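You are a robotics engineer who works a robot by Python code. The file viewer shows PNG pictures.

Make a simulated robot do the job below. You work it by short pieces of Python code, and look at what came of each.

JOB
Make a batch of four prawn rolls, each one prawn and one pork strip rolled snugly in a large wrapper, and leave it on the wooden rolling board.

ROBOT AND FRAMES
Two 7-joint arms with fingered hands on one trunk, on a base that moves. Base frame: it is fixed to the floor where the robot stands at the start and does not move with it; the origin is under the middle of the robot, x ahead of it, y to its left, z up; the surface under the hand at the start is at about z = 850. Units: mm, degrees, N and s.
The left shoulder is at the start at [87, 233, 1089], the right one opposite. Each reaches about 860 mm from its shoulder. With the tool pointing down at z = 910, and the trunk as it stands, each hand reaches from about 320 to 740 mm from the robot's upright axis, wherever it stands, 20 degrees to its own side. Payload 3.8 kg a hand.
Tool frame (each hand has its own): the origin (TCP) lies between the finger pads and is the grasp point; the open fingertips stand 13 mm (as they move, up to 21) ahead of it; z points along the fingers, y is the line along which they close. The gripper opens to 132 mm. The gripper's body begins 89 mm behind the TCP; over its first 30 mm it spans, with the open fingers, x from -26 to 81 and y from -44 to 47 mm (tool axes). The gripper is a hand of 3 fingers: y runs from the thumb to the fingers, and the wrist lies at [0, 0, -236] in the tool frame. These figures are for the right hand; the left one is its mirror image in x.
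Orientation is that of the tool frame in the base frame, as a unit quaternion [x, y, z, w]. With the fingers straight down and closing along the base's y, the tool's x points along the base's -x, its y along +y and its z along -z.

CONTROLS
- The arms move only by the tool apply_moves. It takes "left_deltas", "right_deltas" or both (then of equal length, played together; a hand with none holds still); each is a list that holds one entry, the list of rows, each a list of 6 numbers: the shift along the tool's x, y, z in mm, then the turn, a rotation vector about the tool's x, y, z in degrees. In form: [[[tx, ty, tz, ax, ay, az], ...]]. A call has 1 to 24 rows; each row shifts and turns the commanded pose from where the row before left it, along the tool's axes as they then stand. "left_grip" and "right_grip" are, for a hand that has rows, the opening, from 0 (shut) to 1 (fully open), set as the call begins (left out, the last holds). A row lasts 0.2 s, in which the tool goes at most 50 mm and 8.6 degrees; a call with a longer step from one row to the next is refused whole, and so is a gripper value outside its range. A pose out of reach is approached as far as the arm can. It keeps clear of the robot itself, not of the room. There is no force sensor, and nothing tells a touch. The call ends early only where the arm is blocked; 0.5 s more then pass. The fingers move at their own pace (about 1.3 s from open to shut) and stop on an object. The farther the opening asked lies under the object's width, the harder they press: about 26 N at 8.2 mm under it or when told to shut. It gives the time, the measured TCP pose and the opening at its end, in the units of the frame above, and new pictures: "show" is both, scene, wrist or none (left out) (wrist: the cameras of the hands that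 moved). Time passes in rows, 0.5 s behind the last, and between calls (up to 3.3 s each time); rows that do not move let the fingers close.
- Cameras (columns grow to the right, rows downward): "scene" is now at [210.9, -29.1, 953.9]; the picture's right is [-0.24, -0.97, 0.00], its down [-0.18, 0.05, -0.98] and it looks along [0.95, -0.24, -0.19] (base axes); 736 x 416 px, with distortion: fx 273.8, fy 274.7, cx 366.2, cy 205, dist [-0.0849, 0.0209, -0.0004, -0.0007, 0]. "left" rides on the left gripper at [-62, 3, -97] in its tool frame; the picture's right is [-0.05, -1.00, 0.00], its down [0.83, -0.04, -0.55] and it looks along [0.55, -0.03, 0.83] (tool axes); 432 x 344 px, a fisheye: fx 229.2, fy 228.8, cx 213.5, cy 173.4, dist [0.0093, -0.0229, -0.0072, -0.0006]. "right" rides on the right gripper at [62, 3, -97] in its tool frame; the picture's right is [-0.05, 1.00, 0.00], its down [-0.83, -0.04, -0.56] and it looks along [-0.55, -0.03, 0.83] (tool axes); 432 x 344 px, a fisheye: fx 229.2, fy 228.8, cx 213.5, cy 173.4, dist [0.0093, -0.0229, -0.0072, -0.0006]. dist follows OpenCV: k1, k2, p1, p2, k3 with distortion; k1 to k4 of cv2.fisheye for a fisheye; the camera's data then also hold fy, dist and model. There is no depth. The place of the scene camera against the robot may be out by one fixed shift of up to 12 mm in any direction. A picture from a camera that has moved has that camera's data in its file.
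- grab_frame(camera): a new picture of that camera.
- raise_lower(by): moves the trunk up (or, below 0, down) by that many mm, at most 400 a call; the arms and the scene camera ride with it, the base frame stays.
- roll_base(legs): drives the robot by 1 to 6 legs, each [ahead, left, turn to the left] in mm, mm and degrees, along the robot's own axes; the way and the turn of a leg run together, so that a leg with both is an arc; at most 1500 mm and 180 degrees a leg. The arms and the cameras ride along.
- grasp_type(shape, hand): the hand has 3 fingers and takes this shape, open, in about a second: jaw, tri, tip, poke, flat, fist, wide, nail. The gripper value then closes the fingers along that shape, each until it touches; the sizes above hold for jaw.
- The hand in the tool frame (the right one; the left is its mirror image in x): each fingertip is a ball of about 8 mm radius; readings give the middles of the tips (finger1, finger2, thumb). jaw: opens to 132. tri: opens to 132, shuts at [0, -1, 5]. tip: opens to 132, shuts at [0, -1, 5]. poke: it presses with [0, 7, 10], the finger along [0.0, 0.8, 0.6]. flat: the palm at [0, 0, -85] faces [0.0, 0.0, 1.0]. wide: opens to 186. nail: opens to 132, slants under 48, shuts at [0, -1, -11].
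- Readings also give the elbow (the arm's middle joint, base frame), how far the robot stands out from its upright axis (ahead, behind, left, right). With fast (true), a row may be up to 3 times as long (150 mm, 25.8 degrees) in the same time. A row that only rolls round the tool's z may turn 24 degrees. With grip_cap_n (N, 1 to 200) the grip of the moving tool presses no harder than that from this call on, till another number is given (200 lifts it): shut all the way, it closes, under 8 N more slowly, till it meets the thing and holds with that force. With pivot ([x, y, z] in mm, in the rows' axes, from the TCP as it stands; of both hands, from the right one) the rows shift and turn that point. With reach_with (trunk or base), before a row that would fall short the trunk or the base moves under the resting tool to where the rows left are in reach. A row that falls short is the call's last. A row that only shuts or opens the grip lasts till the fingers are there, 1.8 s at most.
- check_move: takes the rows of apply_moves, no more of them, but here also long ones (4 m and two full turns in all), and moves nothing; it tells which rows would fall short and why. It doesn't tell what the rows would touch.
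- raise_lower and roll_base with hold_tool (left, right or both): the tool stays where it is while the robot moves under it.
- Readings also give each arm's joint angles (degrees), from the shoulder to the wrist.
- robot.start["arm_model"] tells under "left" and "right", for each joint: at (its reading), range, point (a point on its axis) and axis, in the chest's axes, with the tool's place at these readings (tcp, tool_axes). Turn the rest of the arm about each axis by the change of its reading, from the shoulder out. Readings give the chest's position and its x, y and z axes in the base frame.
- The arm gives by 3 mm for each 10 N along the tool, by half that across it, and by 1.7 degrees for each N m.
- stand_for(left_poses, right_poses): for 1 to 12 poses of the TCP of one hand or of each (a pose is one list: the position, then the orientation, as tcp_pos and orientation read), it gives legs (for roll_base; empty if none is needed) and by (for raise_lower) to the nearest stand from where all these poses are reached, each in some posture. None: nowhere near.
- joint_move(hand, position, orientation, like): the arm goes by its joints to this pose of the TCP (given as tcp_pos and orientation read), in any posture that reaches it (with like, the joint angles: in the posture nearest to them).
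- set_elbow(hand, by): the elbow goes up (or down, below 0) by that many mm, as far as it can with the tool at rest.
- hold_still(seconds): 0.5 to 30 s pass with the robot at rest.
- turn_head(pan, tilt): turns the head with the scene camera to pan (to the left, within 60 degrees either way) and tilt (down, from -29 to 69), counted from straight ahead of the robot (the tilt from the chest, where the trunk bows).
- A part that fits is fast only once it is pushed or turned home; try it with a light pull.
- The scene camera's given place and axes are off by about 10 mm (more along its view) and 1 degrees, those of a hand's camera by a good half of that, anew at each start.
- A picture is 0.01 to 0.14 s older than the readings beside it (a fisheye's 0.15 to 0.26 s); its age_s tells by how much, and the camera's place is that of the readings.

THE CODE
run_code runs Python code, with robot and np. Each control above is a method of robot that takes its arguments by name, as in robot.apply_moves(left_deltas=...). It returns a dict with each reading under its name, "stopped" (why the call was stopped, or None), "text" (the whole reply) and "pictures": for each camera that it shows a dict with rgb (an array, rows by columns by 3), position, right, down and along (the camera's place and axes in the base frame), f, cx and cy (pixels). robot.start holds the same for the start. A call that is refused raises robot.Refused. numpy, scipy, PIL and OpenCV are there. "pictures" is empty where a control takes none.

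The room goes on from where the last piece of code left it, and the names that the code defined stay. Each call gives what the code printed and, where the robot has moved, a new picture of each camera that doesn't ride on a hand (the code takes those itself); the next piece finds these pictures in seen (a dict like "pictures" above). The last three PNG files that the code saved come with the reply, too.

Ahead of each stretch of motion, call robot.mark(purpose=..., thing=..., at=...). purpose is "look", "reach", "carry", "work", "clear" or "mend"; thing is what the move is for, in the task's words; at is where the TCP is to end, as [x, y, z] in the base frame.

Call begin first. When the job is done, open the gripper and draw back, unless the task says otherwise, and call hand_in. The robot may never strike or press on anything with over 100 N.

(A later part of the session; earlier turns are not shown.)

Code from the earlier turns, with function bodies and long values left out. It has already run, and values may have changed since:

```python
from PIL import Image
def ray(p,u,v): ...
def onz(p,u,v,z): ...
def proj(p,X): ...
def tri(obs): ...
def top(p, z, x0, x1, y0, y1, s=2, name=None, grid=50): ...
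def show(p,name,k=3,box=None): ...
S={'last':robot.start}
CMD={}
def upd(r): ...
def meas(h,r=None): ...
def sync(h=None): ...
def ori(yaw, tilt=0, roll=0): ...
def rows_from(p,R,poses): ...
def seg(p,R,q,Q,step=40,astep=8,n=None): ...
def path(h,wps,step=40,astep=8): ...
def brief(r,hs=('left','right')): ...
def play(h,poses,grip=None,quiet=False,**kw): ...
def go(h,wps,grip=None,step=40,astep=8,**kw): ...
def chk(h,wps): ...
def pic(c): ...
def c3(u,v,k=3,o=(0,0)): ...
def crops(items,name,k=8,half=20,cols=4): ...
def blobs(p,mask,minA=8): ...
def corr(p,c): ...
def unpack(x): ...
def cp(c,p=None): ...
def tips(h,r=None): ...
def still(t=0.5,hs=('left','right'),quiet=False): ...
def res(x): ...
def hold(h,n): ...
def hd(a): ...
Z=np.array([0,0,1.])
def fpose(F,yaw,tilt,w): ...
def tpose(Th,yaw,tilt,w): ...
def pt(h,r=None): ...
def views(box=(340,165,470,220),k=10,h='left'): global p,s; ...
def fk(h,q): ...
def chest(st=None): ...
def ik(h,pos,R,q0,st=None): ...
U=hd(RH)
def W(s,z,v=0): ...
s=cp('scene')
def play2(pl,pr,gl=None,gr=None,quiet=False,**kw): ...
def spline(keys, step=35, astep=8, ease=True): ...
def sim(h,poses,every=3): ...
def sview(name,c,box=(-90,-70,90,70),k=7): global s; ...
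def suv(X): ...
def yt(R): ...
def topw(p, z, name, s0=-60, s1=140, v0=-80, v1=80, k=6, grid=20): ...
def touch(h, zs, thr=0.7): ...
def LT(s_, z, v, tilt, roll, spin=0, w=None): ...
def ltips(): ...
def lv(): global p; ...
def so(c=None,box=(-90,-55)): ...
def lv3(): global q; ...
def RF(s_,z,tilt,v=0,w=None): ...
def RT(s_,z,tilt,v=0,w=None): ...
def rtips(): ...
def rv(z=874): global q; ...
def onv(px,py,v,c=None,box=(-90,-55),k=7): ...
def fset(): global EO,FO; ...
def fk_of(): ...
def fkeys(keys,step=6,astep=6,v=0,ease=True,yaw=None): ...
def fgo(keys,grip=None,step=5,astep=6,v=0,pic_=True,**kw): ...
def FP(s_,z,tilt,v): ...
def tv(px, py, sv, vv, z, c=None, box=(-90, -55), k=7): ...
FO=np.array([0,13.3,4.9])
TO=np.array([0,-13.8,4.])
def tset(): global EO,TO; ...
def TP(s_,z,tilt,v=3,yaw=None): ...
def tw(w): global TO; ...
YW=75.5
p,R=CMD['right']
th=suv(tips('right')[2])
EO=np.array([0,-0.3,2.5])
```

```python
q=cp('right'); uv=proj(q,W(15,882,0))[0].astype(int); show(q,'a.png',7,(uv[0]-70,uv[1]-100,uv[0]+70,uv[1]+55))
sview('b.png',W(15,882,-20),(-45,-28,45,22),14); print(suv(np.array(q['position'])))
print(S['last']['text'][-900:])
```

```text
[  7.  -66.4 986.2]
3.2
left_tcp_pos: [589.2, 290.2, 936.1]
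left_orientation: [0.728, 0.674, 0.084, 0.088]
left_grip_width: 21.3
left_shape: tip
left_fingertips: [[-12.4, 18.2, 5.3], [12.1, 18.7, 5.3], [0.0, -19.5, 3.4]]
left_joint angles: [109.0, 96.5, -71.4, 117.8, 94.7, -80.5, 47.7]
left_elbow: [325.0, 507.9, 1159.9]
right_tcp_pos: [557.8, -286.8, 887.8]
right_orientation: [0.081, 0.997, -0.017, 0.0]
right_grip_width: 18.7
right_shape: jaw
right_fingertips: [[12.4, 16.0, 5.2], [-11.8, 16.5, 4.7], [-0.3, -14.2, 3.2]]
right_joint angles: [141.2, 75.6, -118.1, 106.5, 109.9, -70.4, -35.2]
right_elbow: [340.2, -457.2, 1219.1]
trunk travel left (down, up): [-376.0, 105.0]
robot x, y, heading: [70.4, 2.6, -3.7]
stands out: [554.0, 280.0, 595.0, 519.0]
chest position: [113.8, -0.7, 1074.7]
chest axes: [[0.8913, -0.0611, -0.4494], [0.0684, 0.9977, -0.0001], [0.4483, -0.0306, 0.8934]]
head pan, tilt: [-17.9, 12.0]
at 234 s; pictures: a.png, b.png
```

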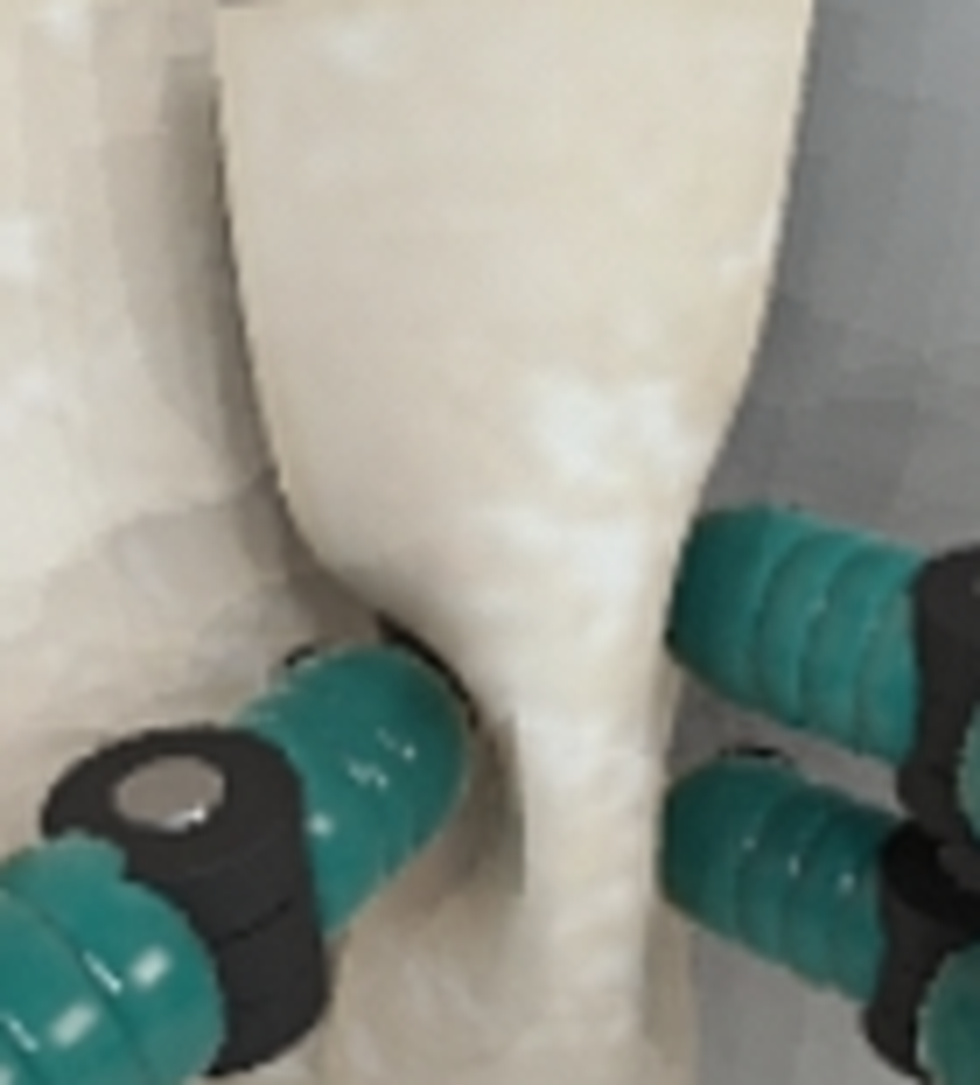

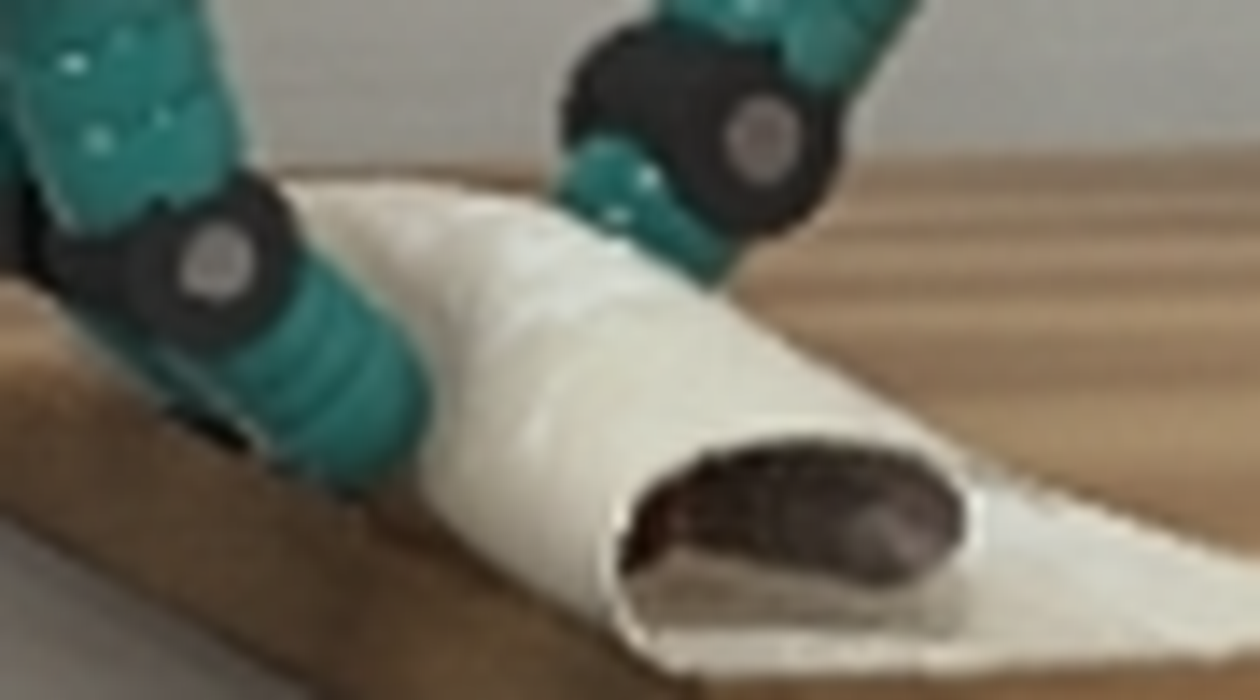

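```python
robot.mark(purpose='mend',thing='pork and prawn: let them settle side by side',at=list(map(float,W(17,885))))
fset(); print(FO,EO); EO=np.array([0,0,0.5]); FO=np.array([0,23.3,5.])
play('right',[FP(-7,880,-3,2.5)]*2,grip=30/132,quiet=True); still(0.8,quiet=True); rtips(); rv(878)
```

```text
[ 0.  16.2  5. ] [-0.8  0.7 -1.3]
   R F [ -4.6  -8.3 876.9] [ -4.3  15.  876.5] Th [ 36.7   3.5 880.9] w 26.2 d [-0.8 -0.4  4. ] elb [340.6, -459.9, 1217.6] j6 -70.9
at 236 s; pictures: scene, a.png, b.png
```

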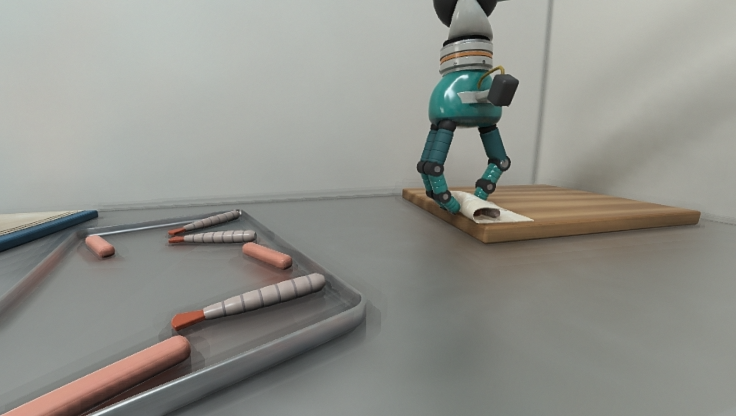

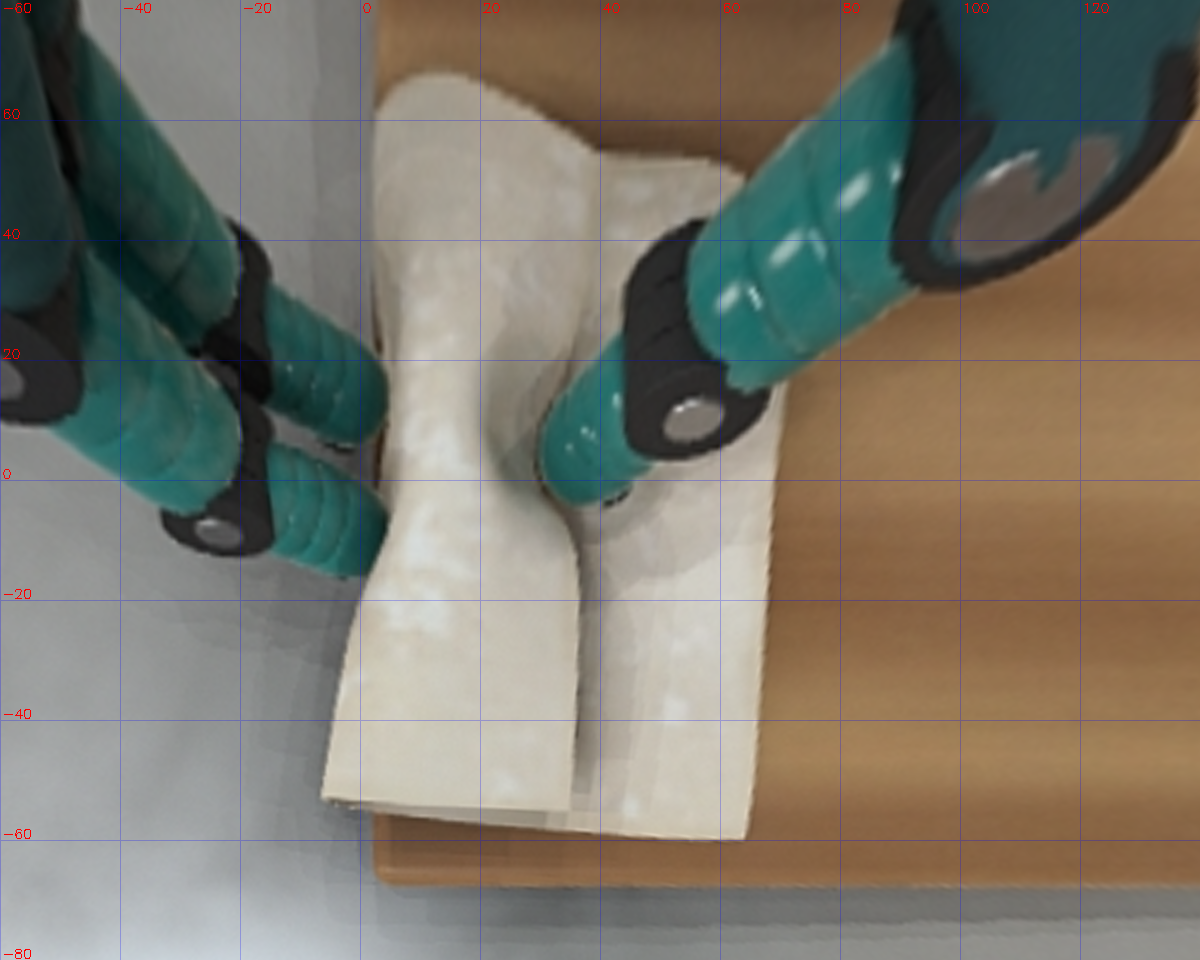

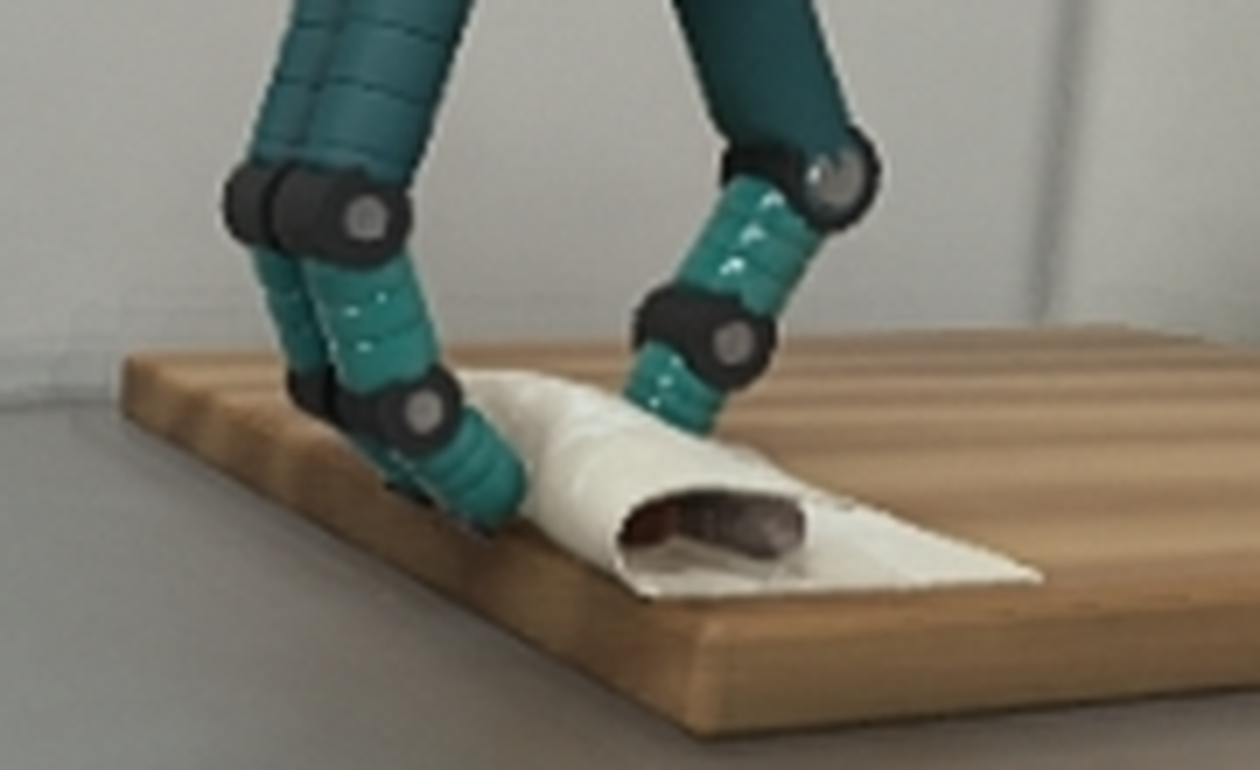

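```python
robot.mark(purpose='reach',thing='folded bundle: fingers under the pork',at=list(map(float,W(10,880))))
EO=np.array([-0.3,0,2.3]); tw(32)
play('right',[TP(37,882,-3,3)]+[TP(36.5,883,-7,3),TP(35.5,884,-12,3),TP(34.5,885,-17,3),TP(34,885,-20,3)],grip=32/132,grip_cap_n=200,quiet=True); still(0.5,quiet=True); rtips(); rv(878)
```

```text
R F [-11.7  -9.  867.7] [-11.2  14.7 867.8] Th [ 33.4   2.5 886.1] w 32.3 d [-0.  -0.7  1.5] elb [382.6, -399.6, 1232.1] j6 -79.2
at 238 s; pictures: scene, a.png, b.png
```

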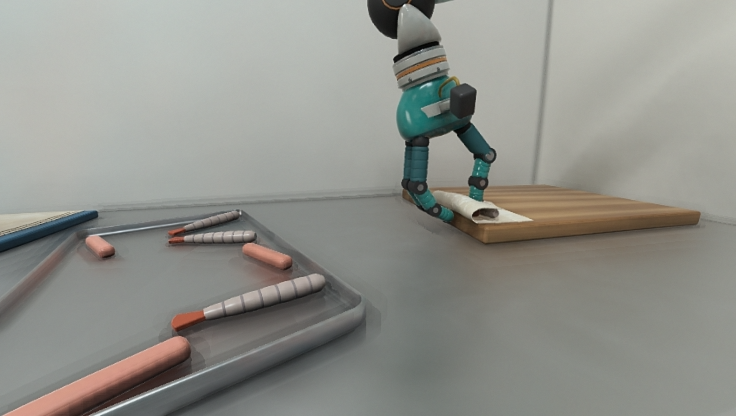

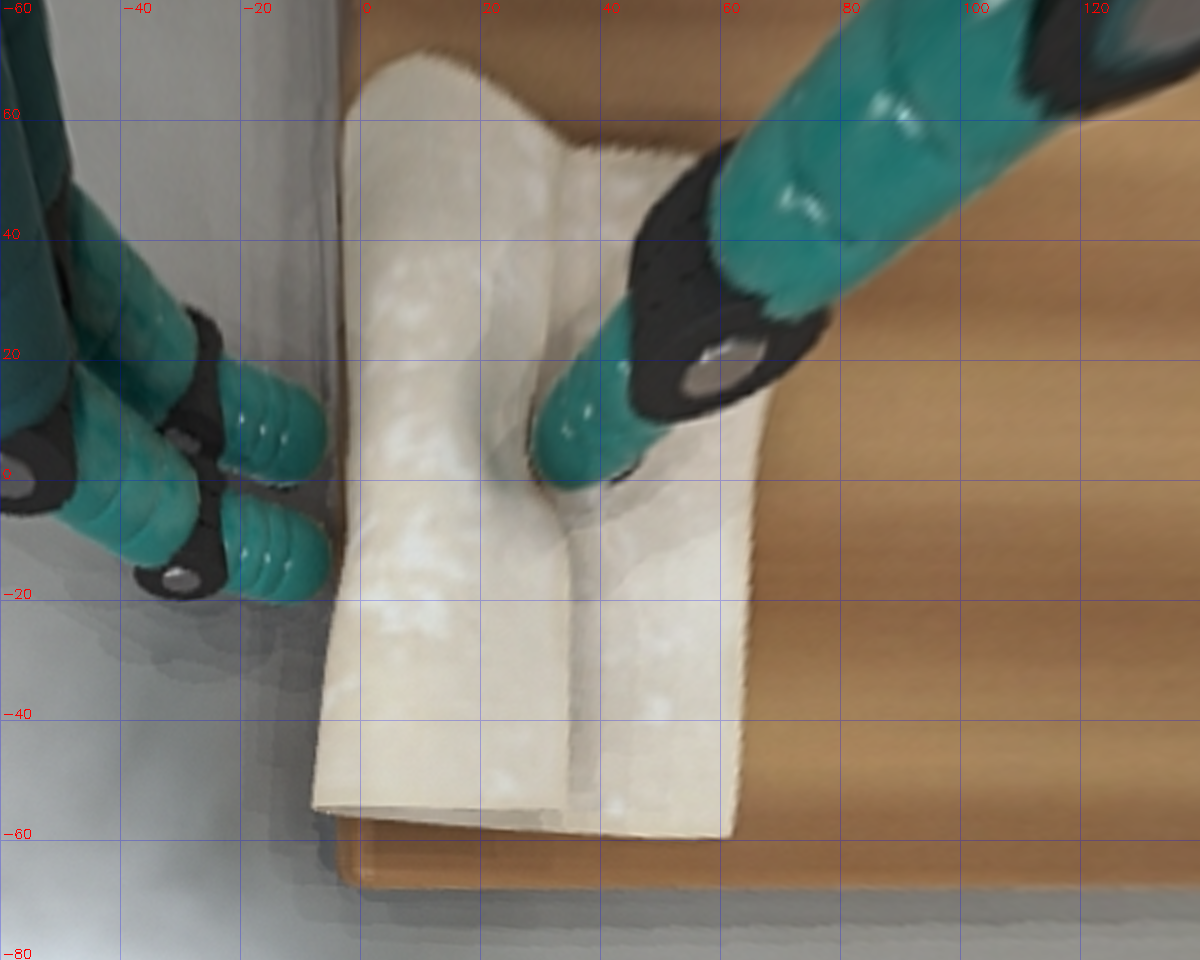

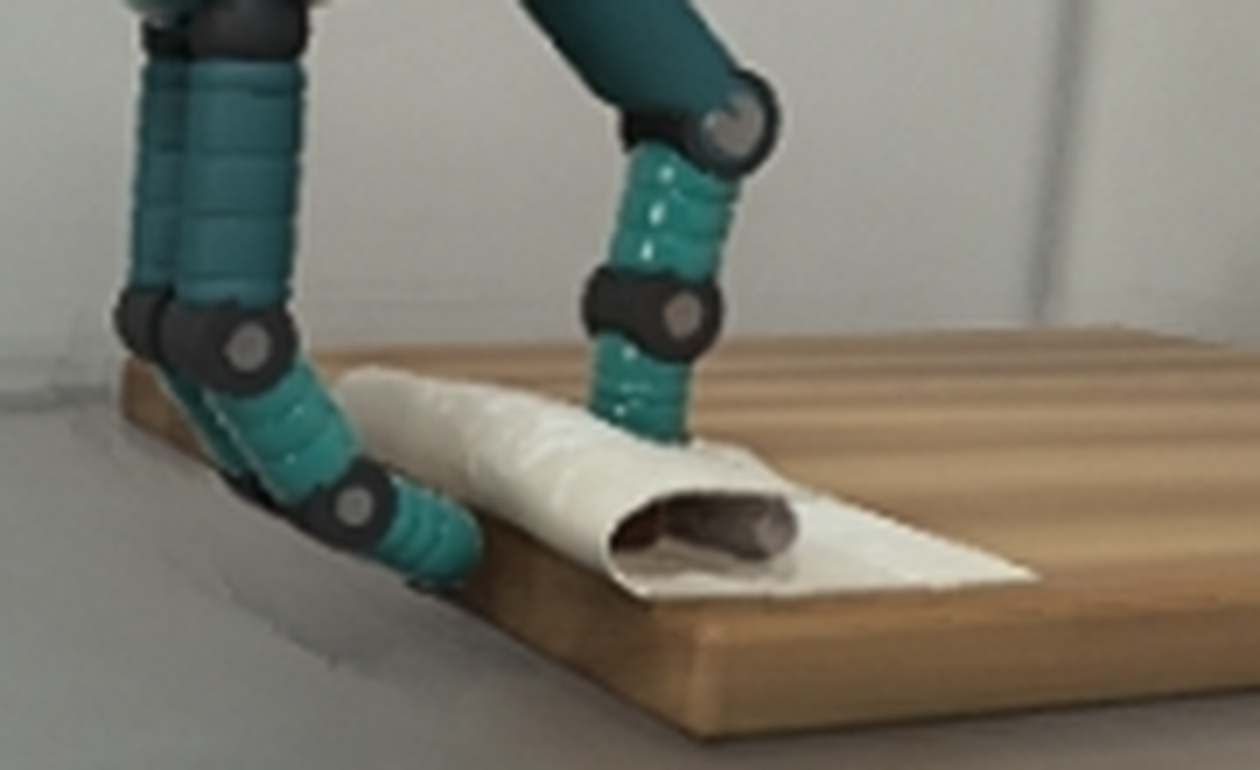

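```python
tset(); print(TO,EO); EO=np.array([0,-0.3,2.0])
go('right',[TP(37,884,-18,3),TP(38,881,-16,3),TP(38,878.6,-15,3)],step=2,quiet=True); rtips()
p,R=CMD['right']; z=suv(tips('right')[2])[2]; dz=min(0,879.0-z); print(dz)
go('right',[(p+Z*dz-U*0.5,R),(p+Z*dz-U*7.5,R)],step=2.5,quiet=True); still(0.5,quiet=True); rtips(); rv(878)
```

```text
[  0.  -25.    3.6] [-0.1 -0.7  1.5]
   R F [ -8.4  -9.3 865.5] [ -7.9  14.4 865.7] Th [ 38.    2.2 880. ] w 32.7 d [ 0.7 -0.4  0.6] elb [373.3, -420.7, 1230.8] j6 -76.3
-1.0411411585615724
   R F [-13.1  -7.9 865. ] [-12.5  15.8 865.1] Th [ 33.7   3.4 879.3] w 31.0 d [-0.2  2.6 -0. ] elb [373.3, -413.2, 1228.9] j6 -76.6
at 241 s; pictures: scene, a.png, b.png
```

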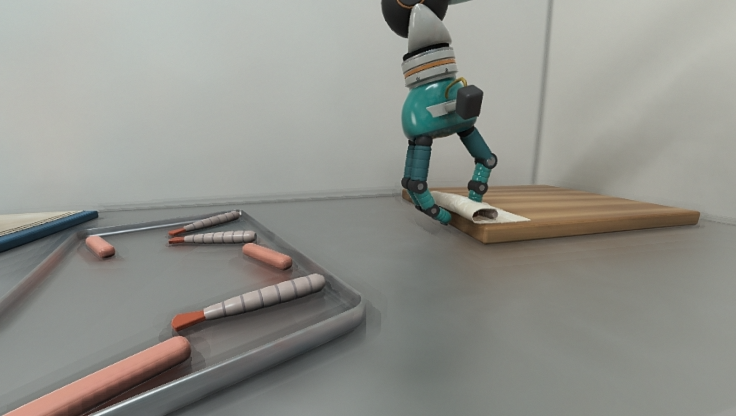

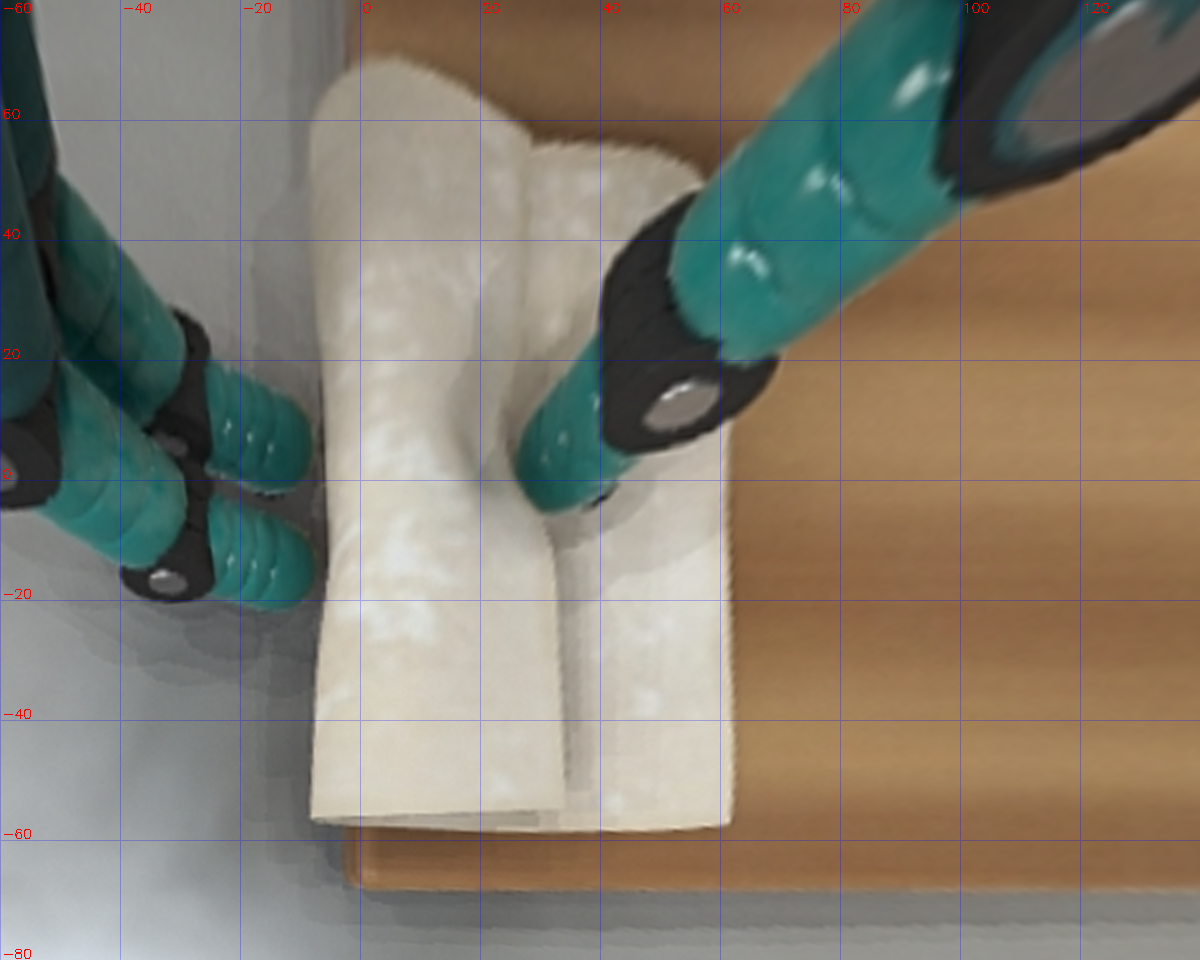

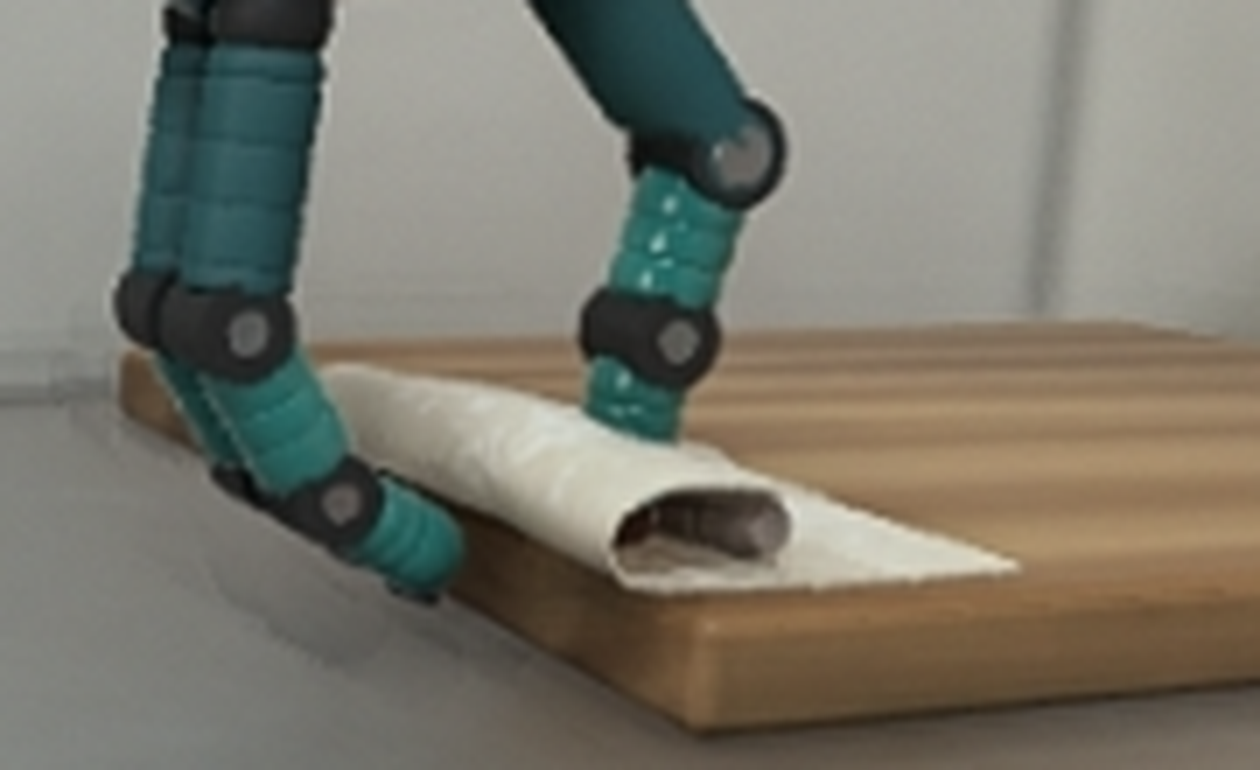

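```python
p,R=CMD['right']
go('right',[(p-U*4+Z*0.3,R)],step=2,quiet=True); rtips(); sview('c.png',W(30,890),(-90,-55,90,55))
robot.mark(purpose='work',thing='roll: tip the pork over the prawn',at=list(map(float,W(15,890))))
EO=np.array([0,0.5,1.5]); tw(26)
play('right',[TP(30.5,881,-19,3)]+[TP(31,881.2,-16,3),TP(31.5,881.2,-13,3),TP(32,881.2,-10,3),TP(32.5,881.2,-7,3),TP(33,881.2,-4,3)],grip=26/132,grip_cap_n=5,quiet=True); rtips(); rv(880)
```

```text
R F [-19.2  -9.2 863.2] [-18.7  14.5 863.3] Th [ 26.2   2.5 877.4] w 32.6 d [0.8 0.3 2.1] elb [378.5, -408.3, 1229.9] j6 -76.6
   R F [ -7.3  -9.2 877.2] [-10.9  14.6 877.1] Th [ 29.5   3.3 879.5] w 21.9 d [ 0.1 -1.1  1.9] elb [346.8, -453.6, 1219.6] j6 -71.2
at 245 s; pictures: scene, c.png, a.png, b.png
```

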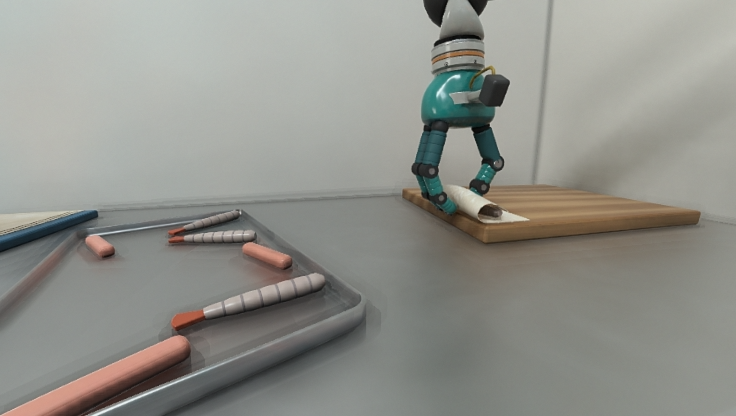

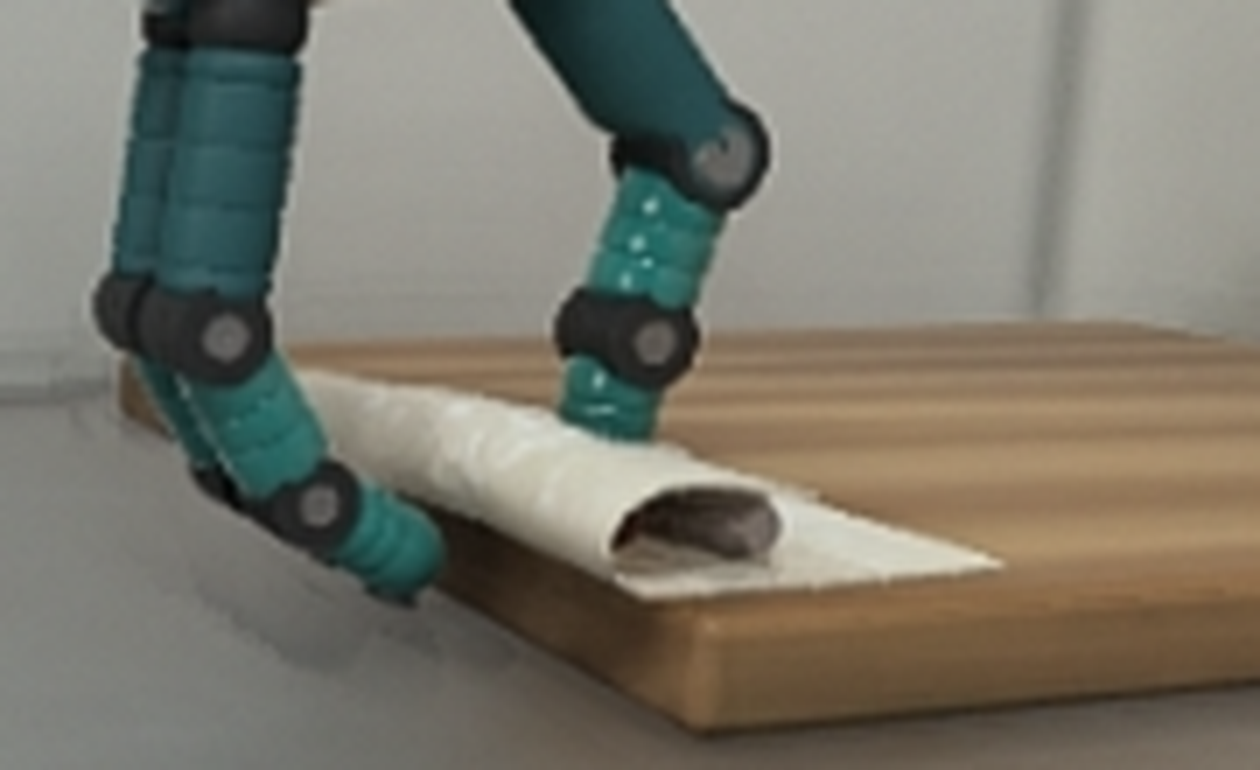

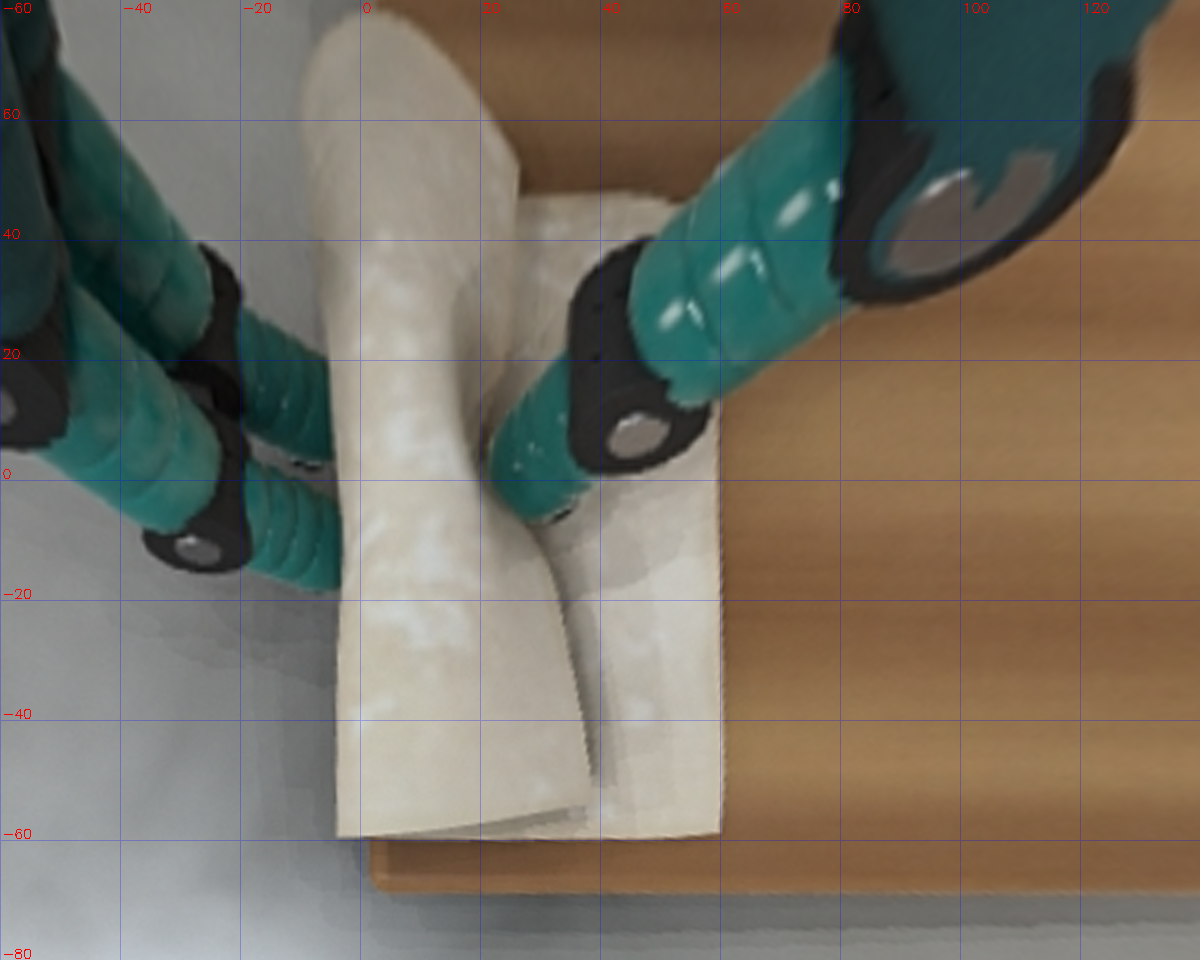

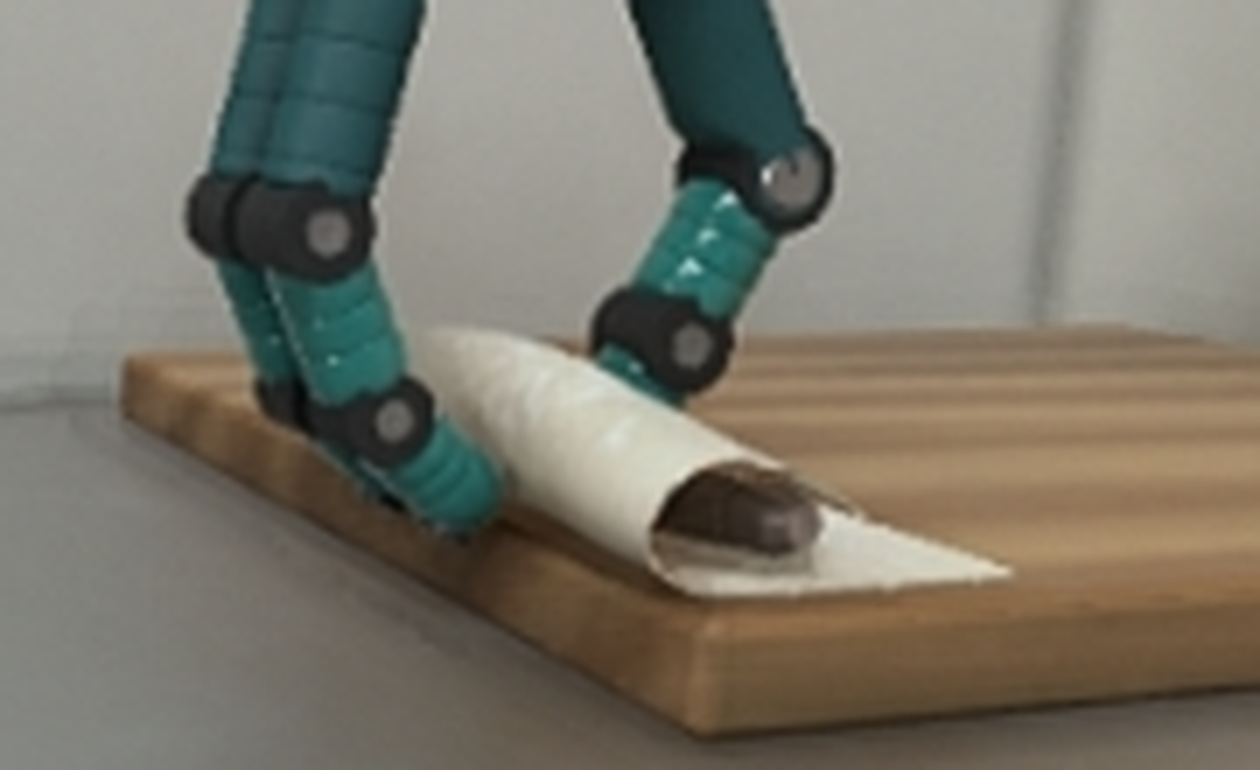

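```python
def enh(name,c,box=(-30,-20,30,16),k=20,n=6,g=0.5):
    global s
    ims=[]
    for i in range(n):
        s=cp('scene'); ims.append(s['rgb'].astype(float))
    im=np.mean(ims,0); uv=proj(s,c)[0].astype(int); im=im[uv[1]+box[1]:uv[1]+box[3],uv[0]+box[0]:uv[0]+box[2]]
    im=(255*(im/255)**g); im=(im-im.min())/(im.max()-im.min())*255
    Image.fromarray(im.astype(np.uint8)).resize((im.shape[1]*k,im.shape[0]*k),Image.LANCZOS).save(name)
enh('b.png',W(18,880,-45))
q=cp('right'); uv=proj(q,W(15,882,0))[0].astype(int); show(q,'a.png',5,(uv[0]-90,uv[1]-110,uv[0]+80,uv[1]+100))
print(onv(800,527,-42), S['last']['right_fingertips'])
```

```text
[ 34.3 -42.  875. ] [[11.7, 17.1, 4.8], [-12.1, 20.6, 4.6], [-0.6, -19.8, 4.9]]
at 245 s; pictures: b.png, a.png
```

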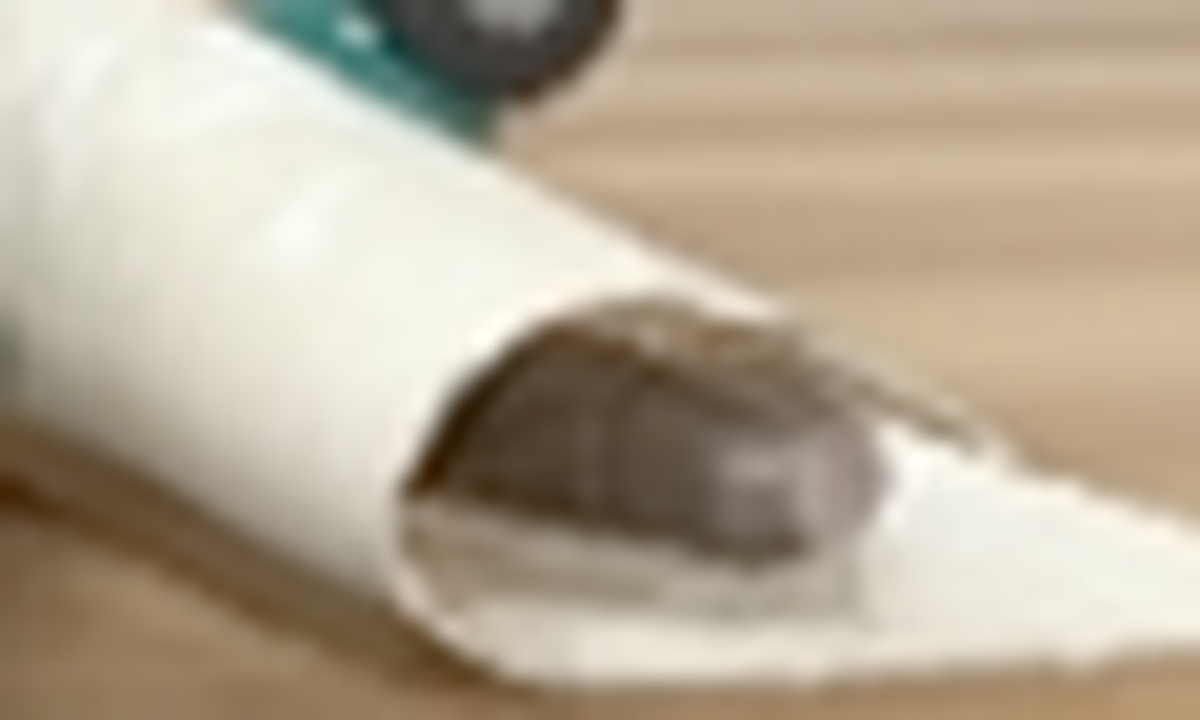

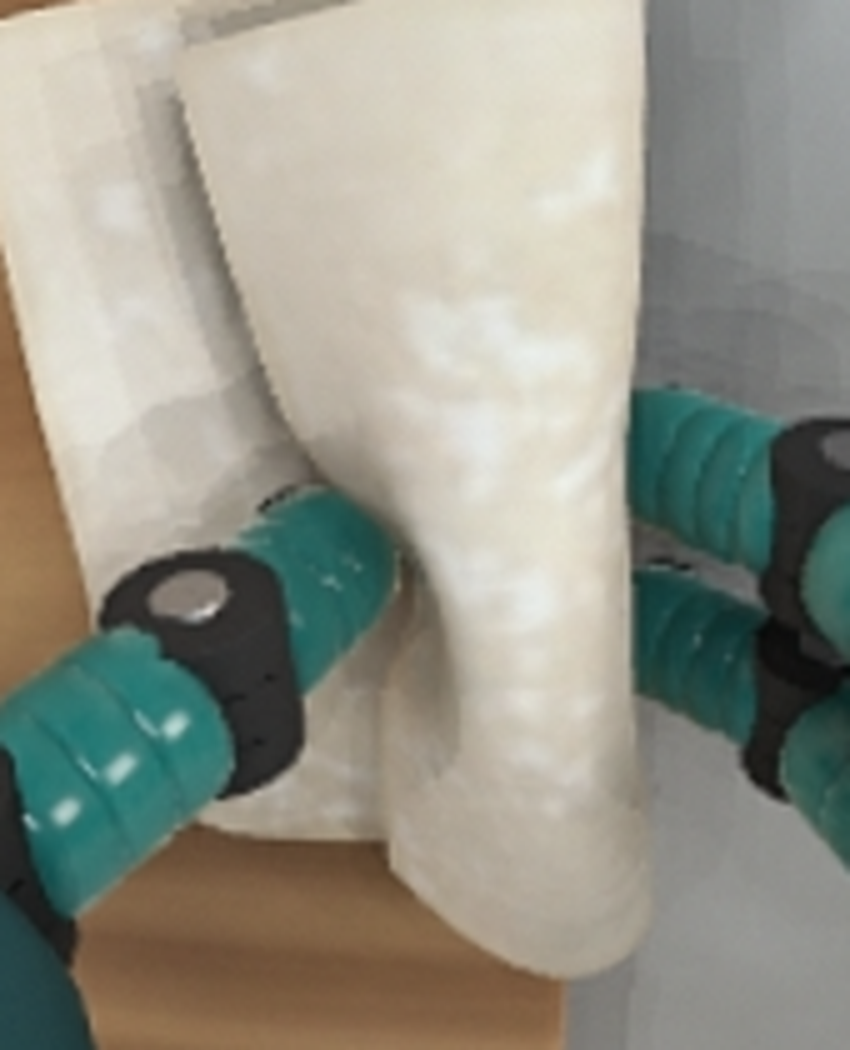

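```python
robot.mark(purpose='mend',thing="prawn: push its head back beside the pork",at=list(map(float,W(10,884,-30))))
EO=np.array([0,0,1.8]); tw(40)
play('right',[TP(35,882.5,-7,3),TP(38,884,-12,3),TP(41,888,-17,2),TP(43,895,-20,-4),TP(45,897,-20,-14),TP(46,896,-18,-25),TP(46,891,-14,-32)],grip=40/132,grip_cap_n=200,quiet=True); still(0.5,quiet=True); rtips(); rv(878); enh('c.png',W(18,880,-45))
```

```text
R F [ -9.  -42.3 874. ] [ -8.8 -18.6 875.1] Th [ 45.9 -30.6 889.6] w 40.4 d [-1.2  0.5  2.8] elb [348.1, -434.1, 1236.9] j6 -76.0
at 249 s; pictures: scene, a.png, b.png, c.png
```

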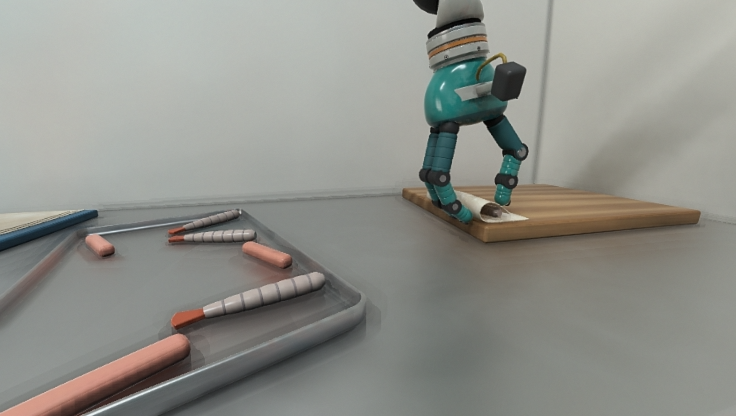

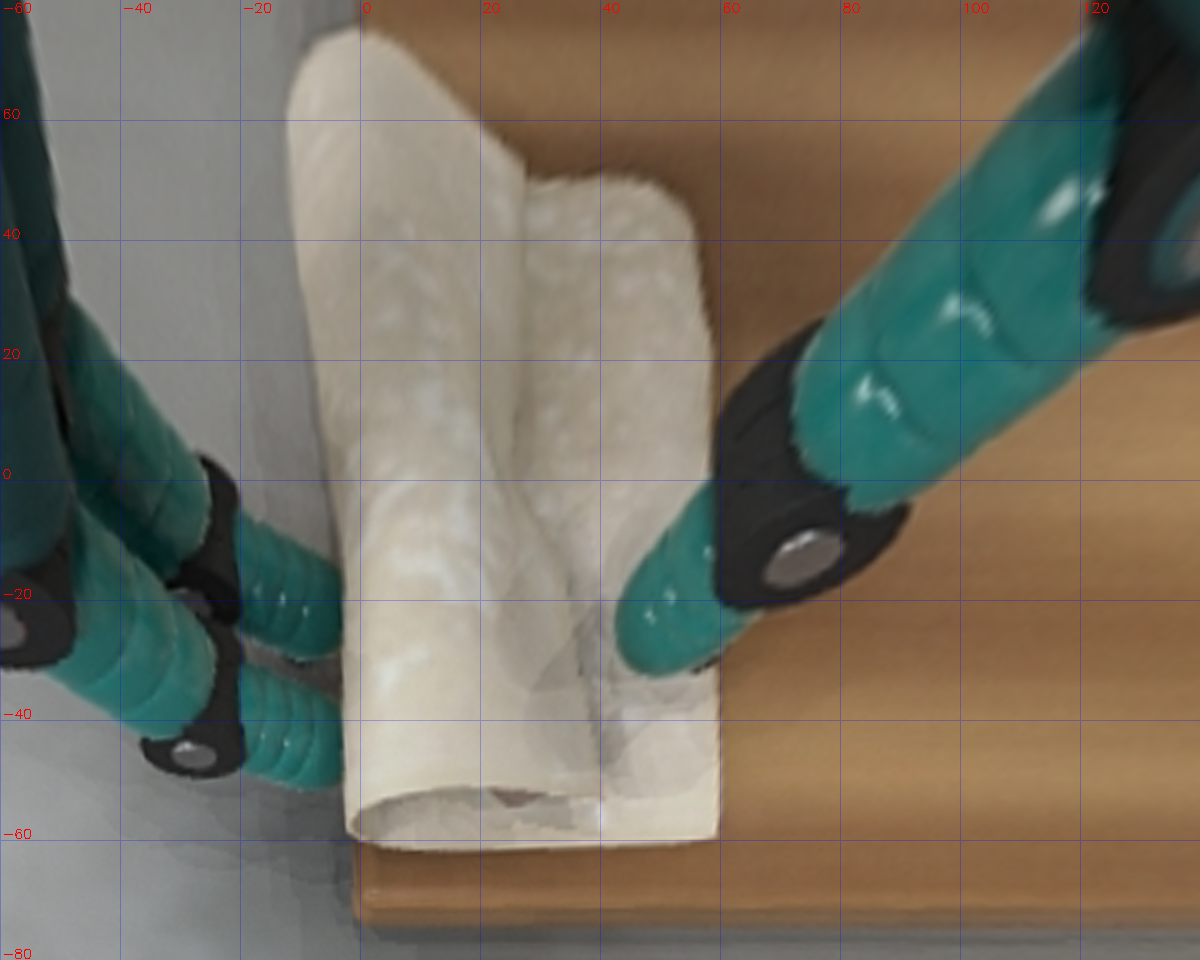

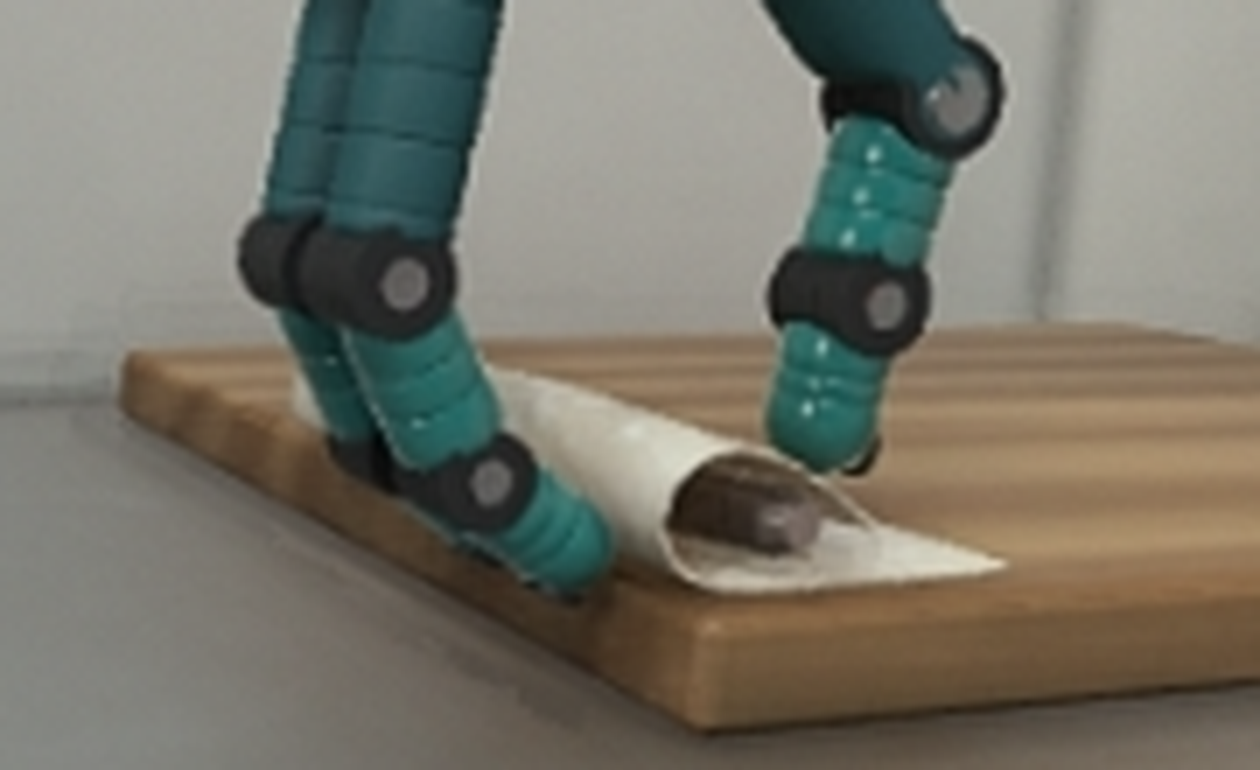

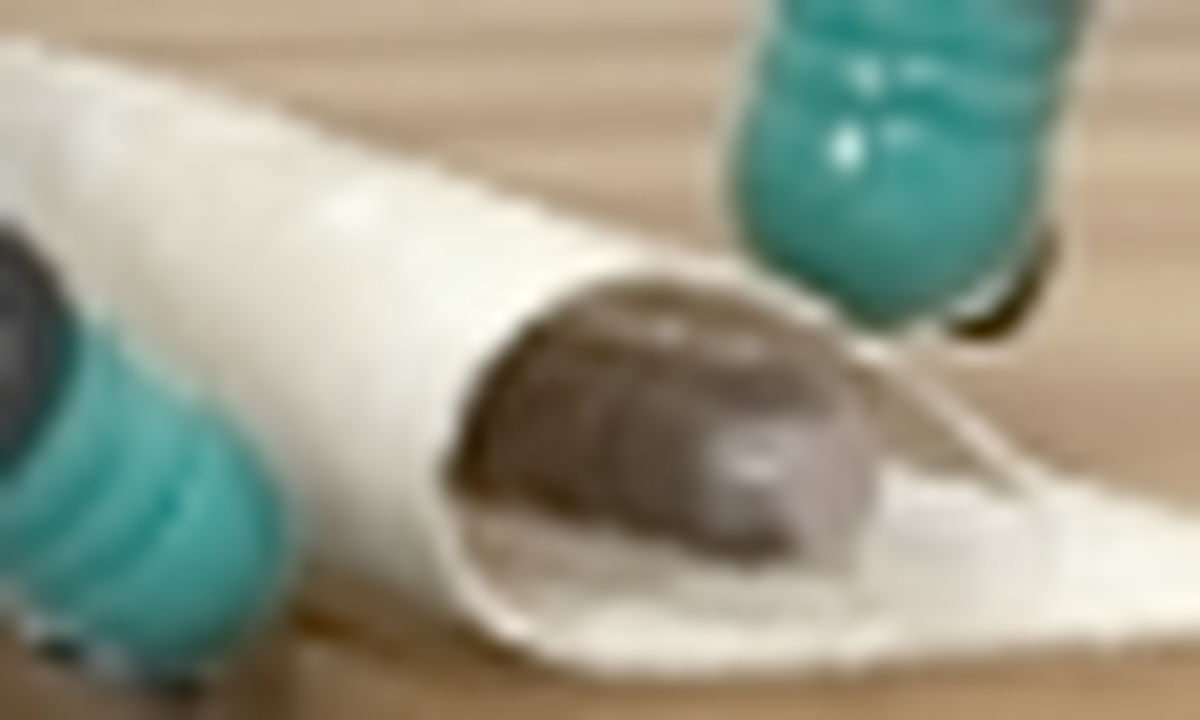

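```python
fset(); print(FO,EO); EO=np.array([-0.5,0.3,2.3])
go('right',[FP(-9.5,875,-6.5,-31)],step=3,astep=2.6,quiet=True); rtips()
FO=np.array([0,8.3+16,5.]); play('right',[FP(-9.5,875,-7.5,-31)],grip=32/132,grip_cap_n=3,quiet=True); rtips()
FO=np.array([0,8.3+12,5.]); play('right',[FP(-9.5,875,-9,-31)],grip=24/132,quiet=True); still(1.0,quiet=True); rtips(); rv(878); enh('c.png',W(18,880,-45))
```

```text
[ 0.  28.3  5.5] [-1.   0.4  2.8]
   R F [ -9.9 -42.7 875.5] [ -9.5 -18.9 876.4] Th [ 46.6 -30.9 883.5] w 40.4 d [-0.5  0.1  1.5] elb [331.3, -460.5, 1232.1] j6 -72.1
   R F [ -9.5 -44.7 875.7] [ -9.4 -21.2 876.5] Th [ 41.4 -33.  883.3] w 37.2 d [1.1 0.3 1.4] elb [335.3, -453.6, 1231.2] j6 -72.5
   R F [ -9.2 -43.6 877.4] [-11.4 -19.3 877.1] Th [ 28.9 -30.6 883.4] w 25.6 d [-0.7 -1.6  0.3] elb [342.6, -448.2, 1233.2] j6 -73.2
at 253 s; pictures: scene, a.png, b.png, c.png
```

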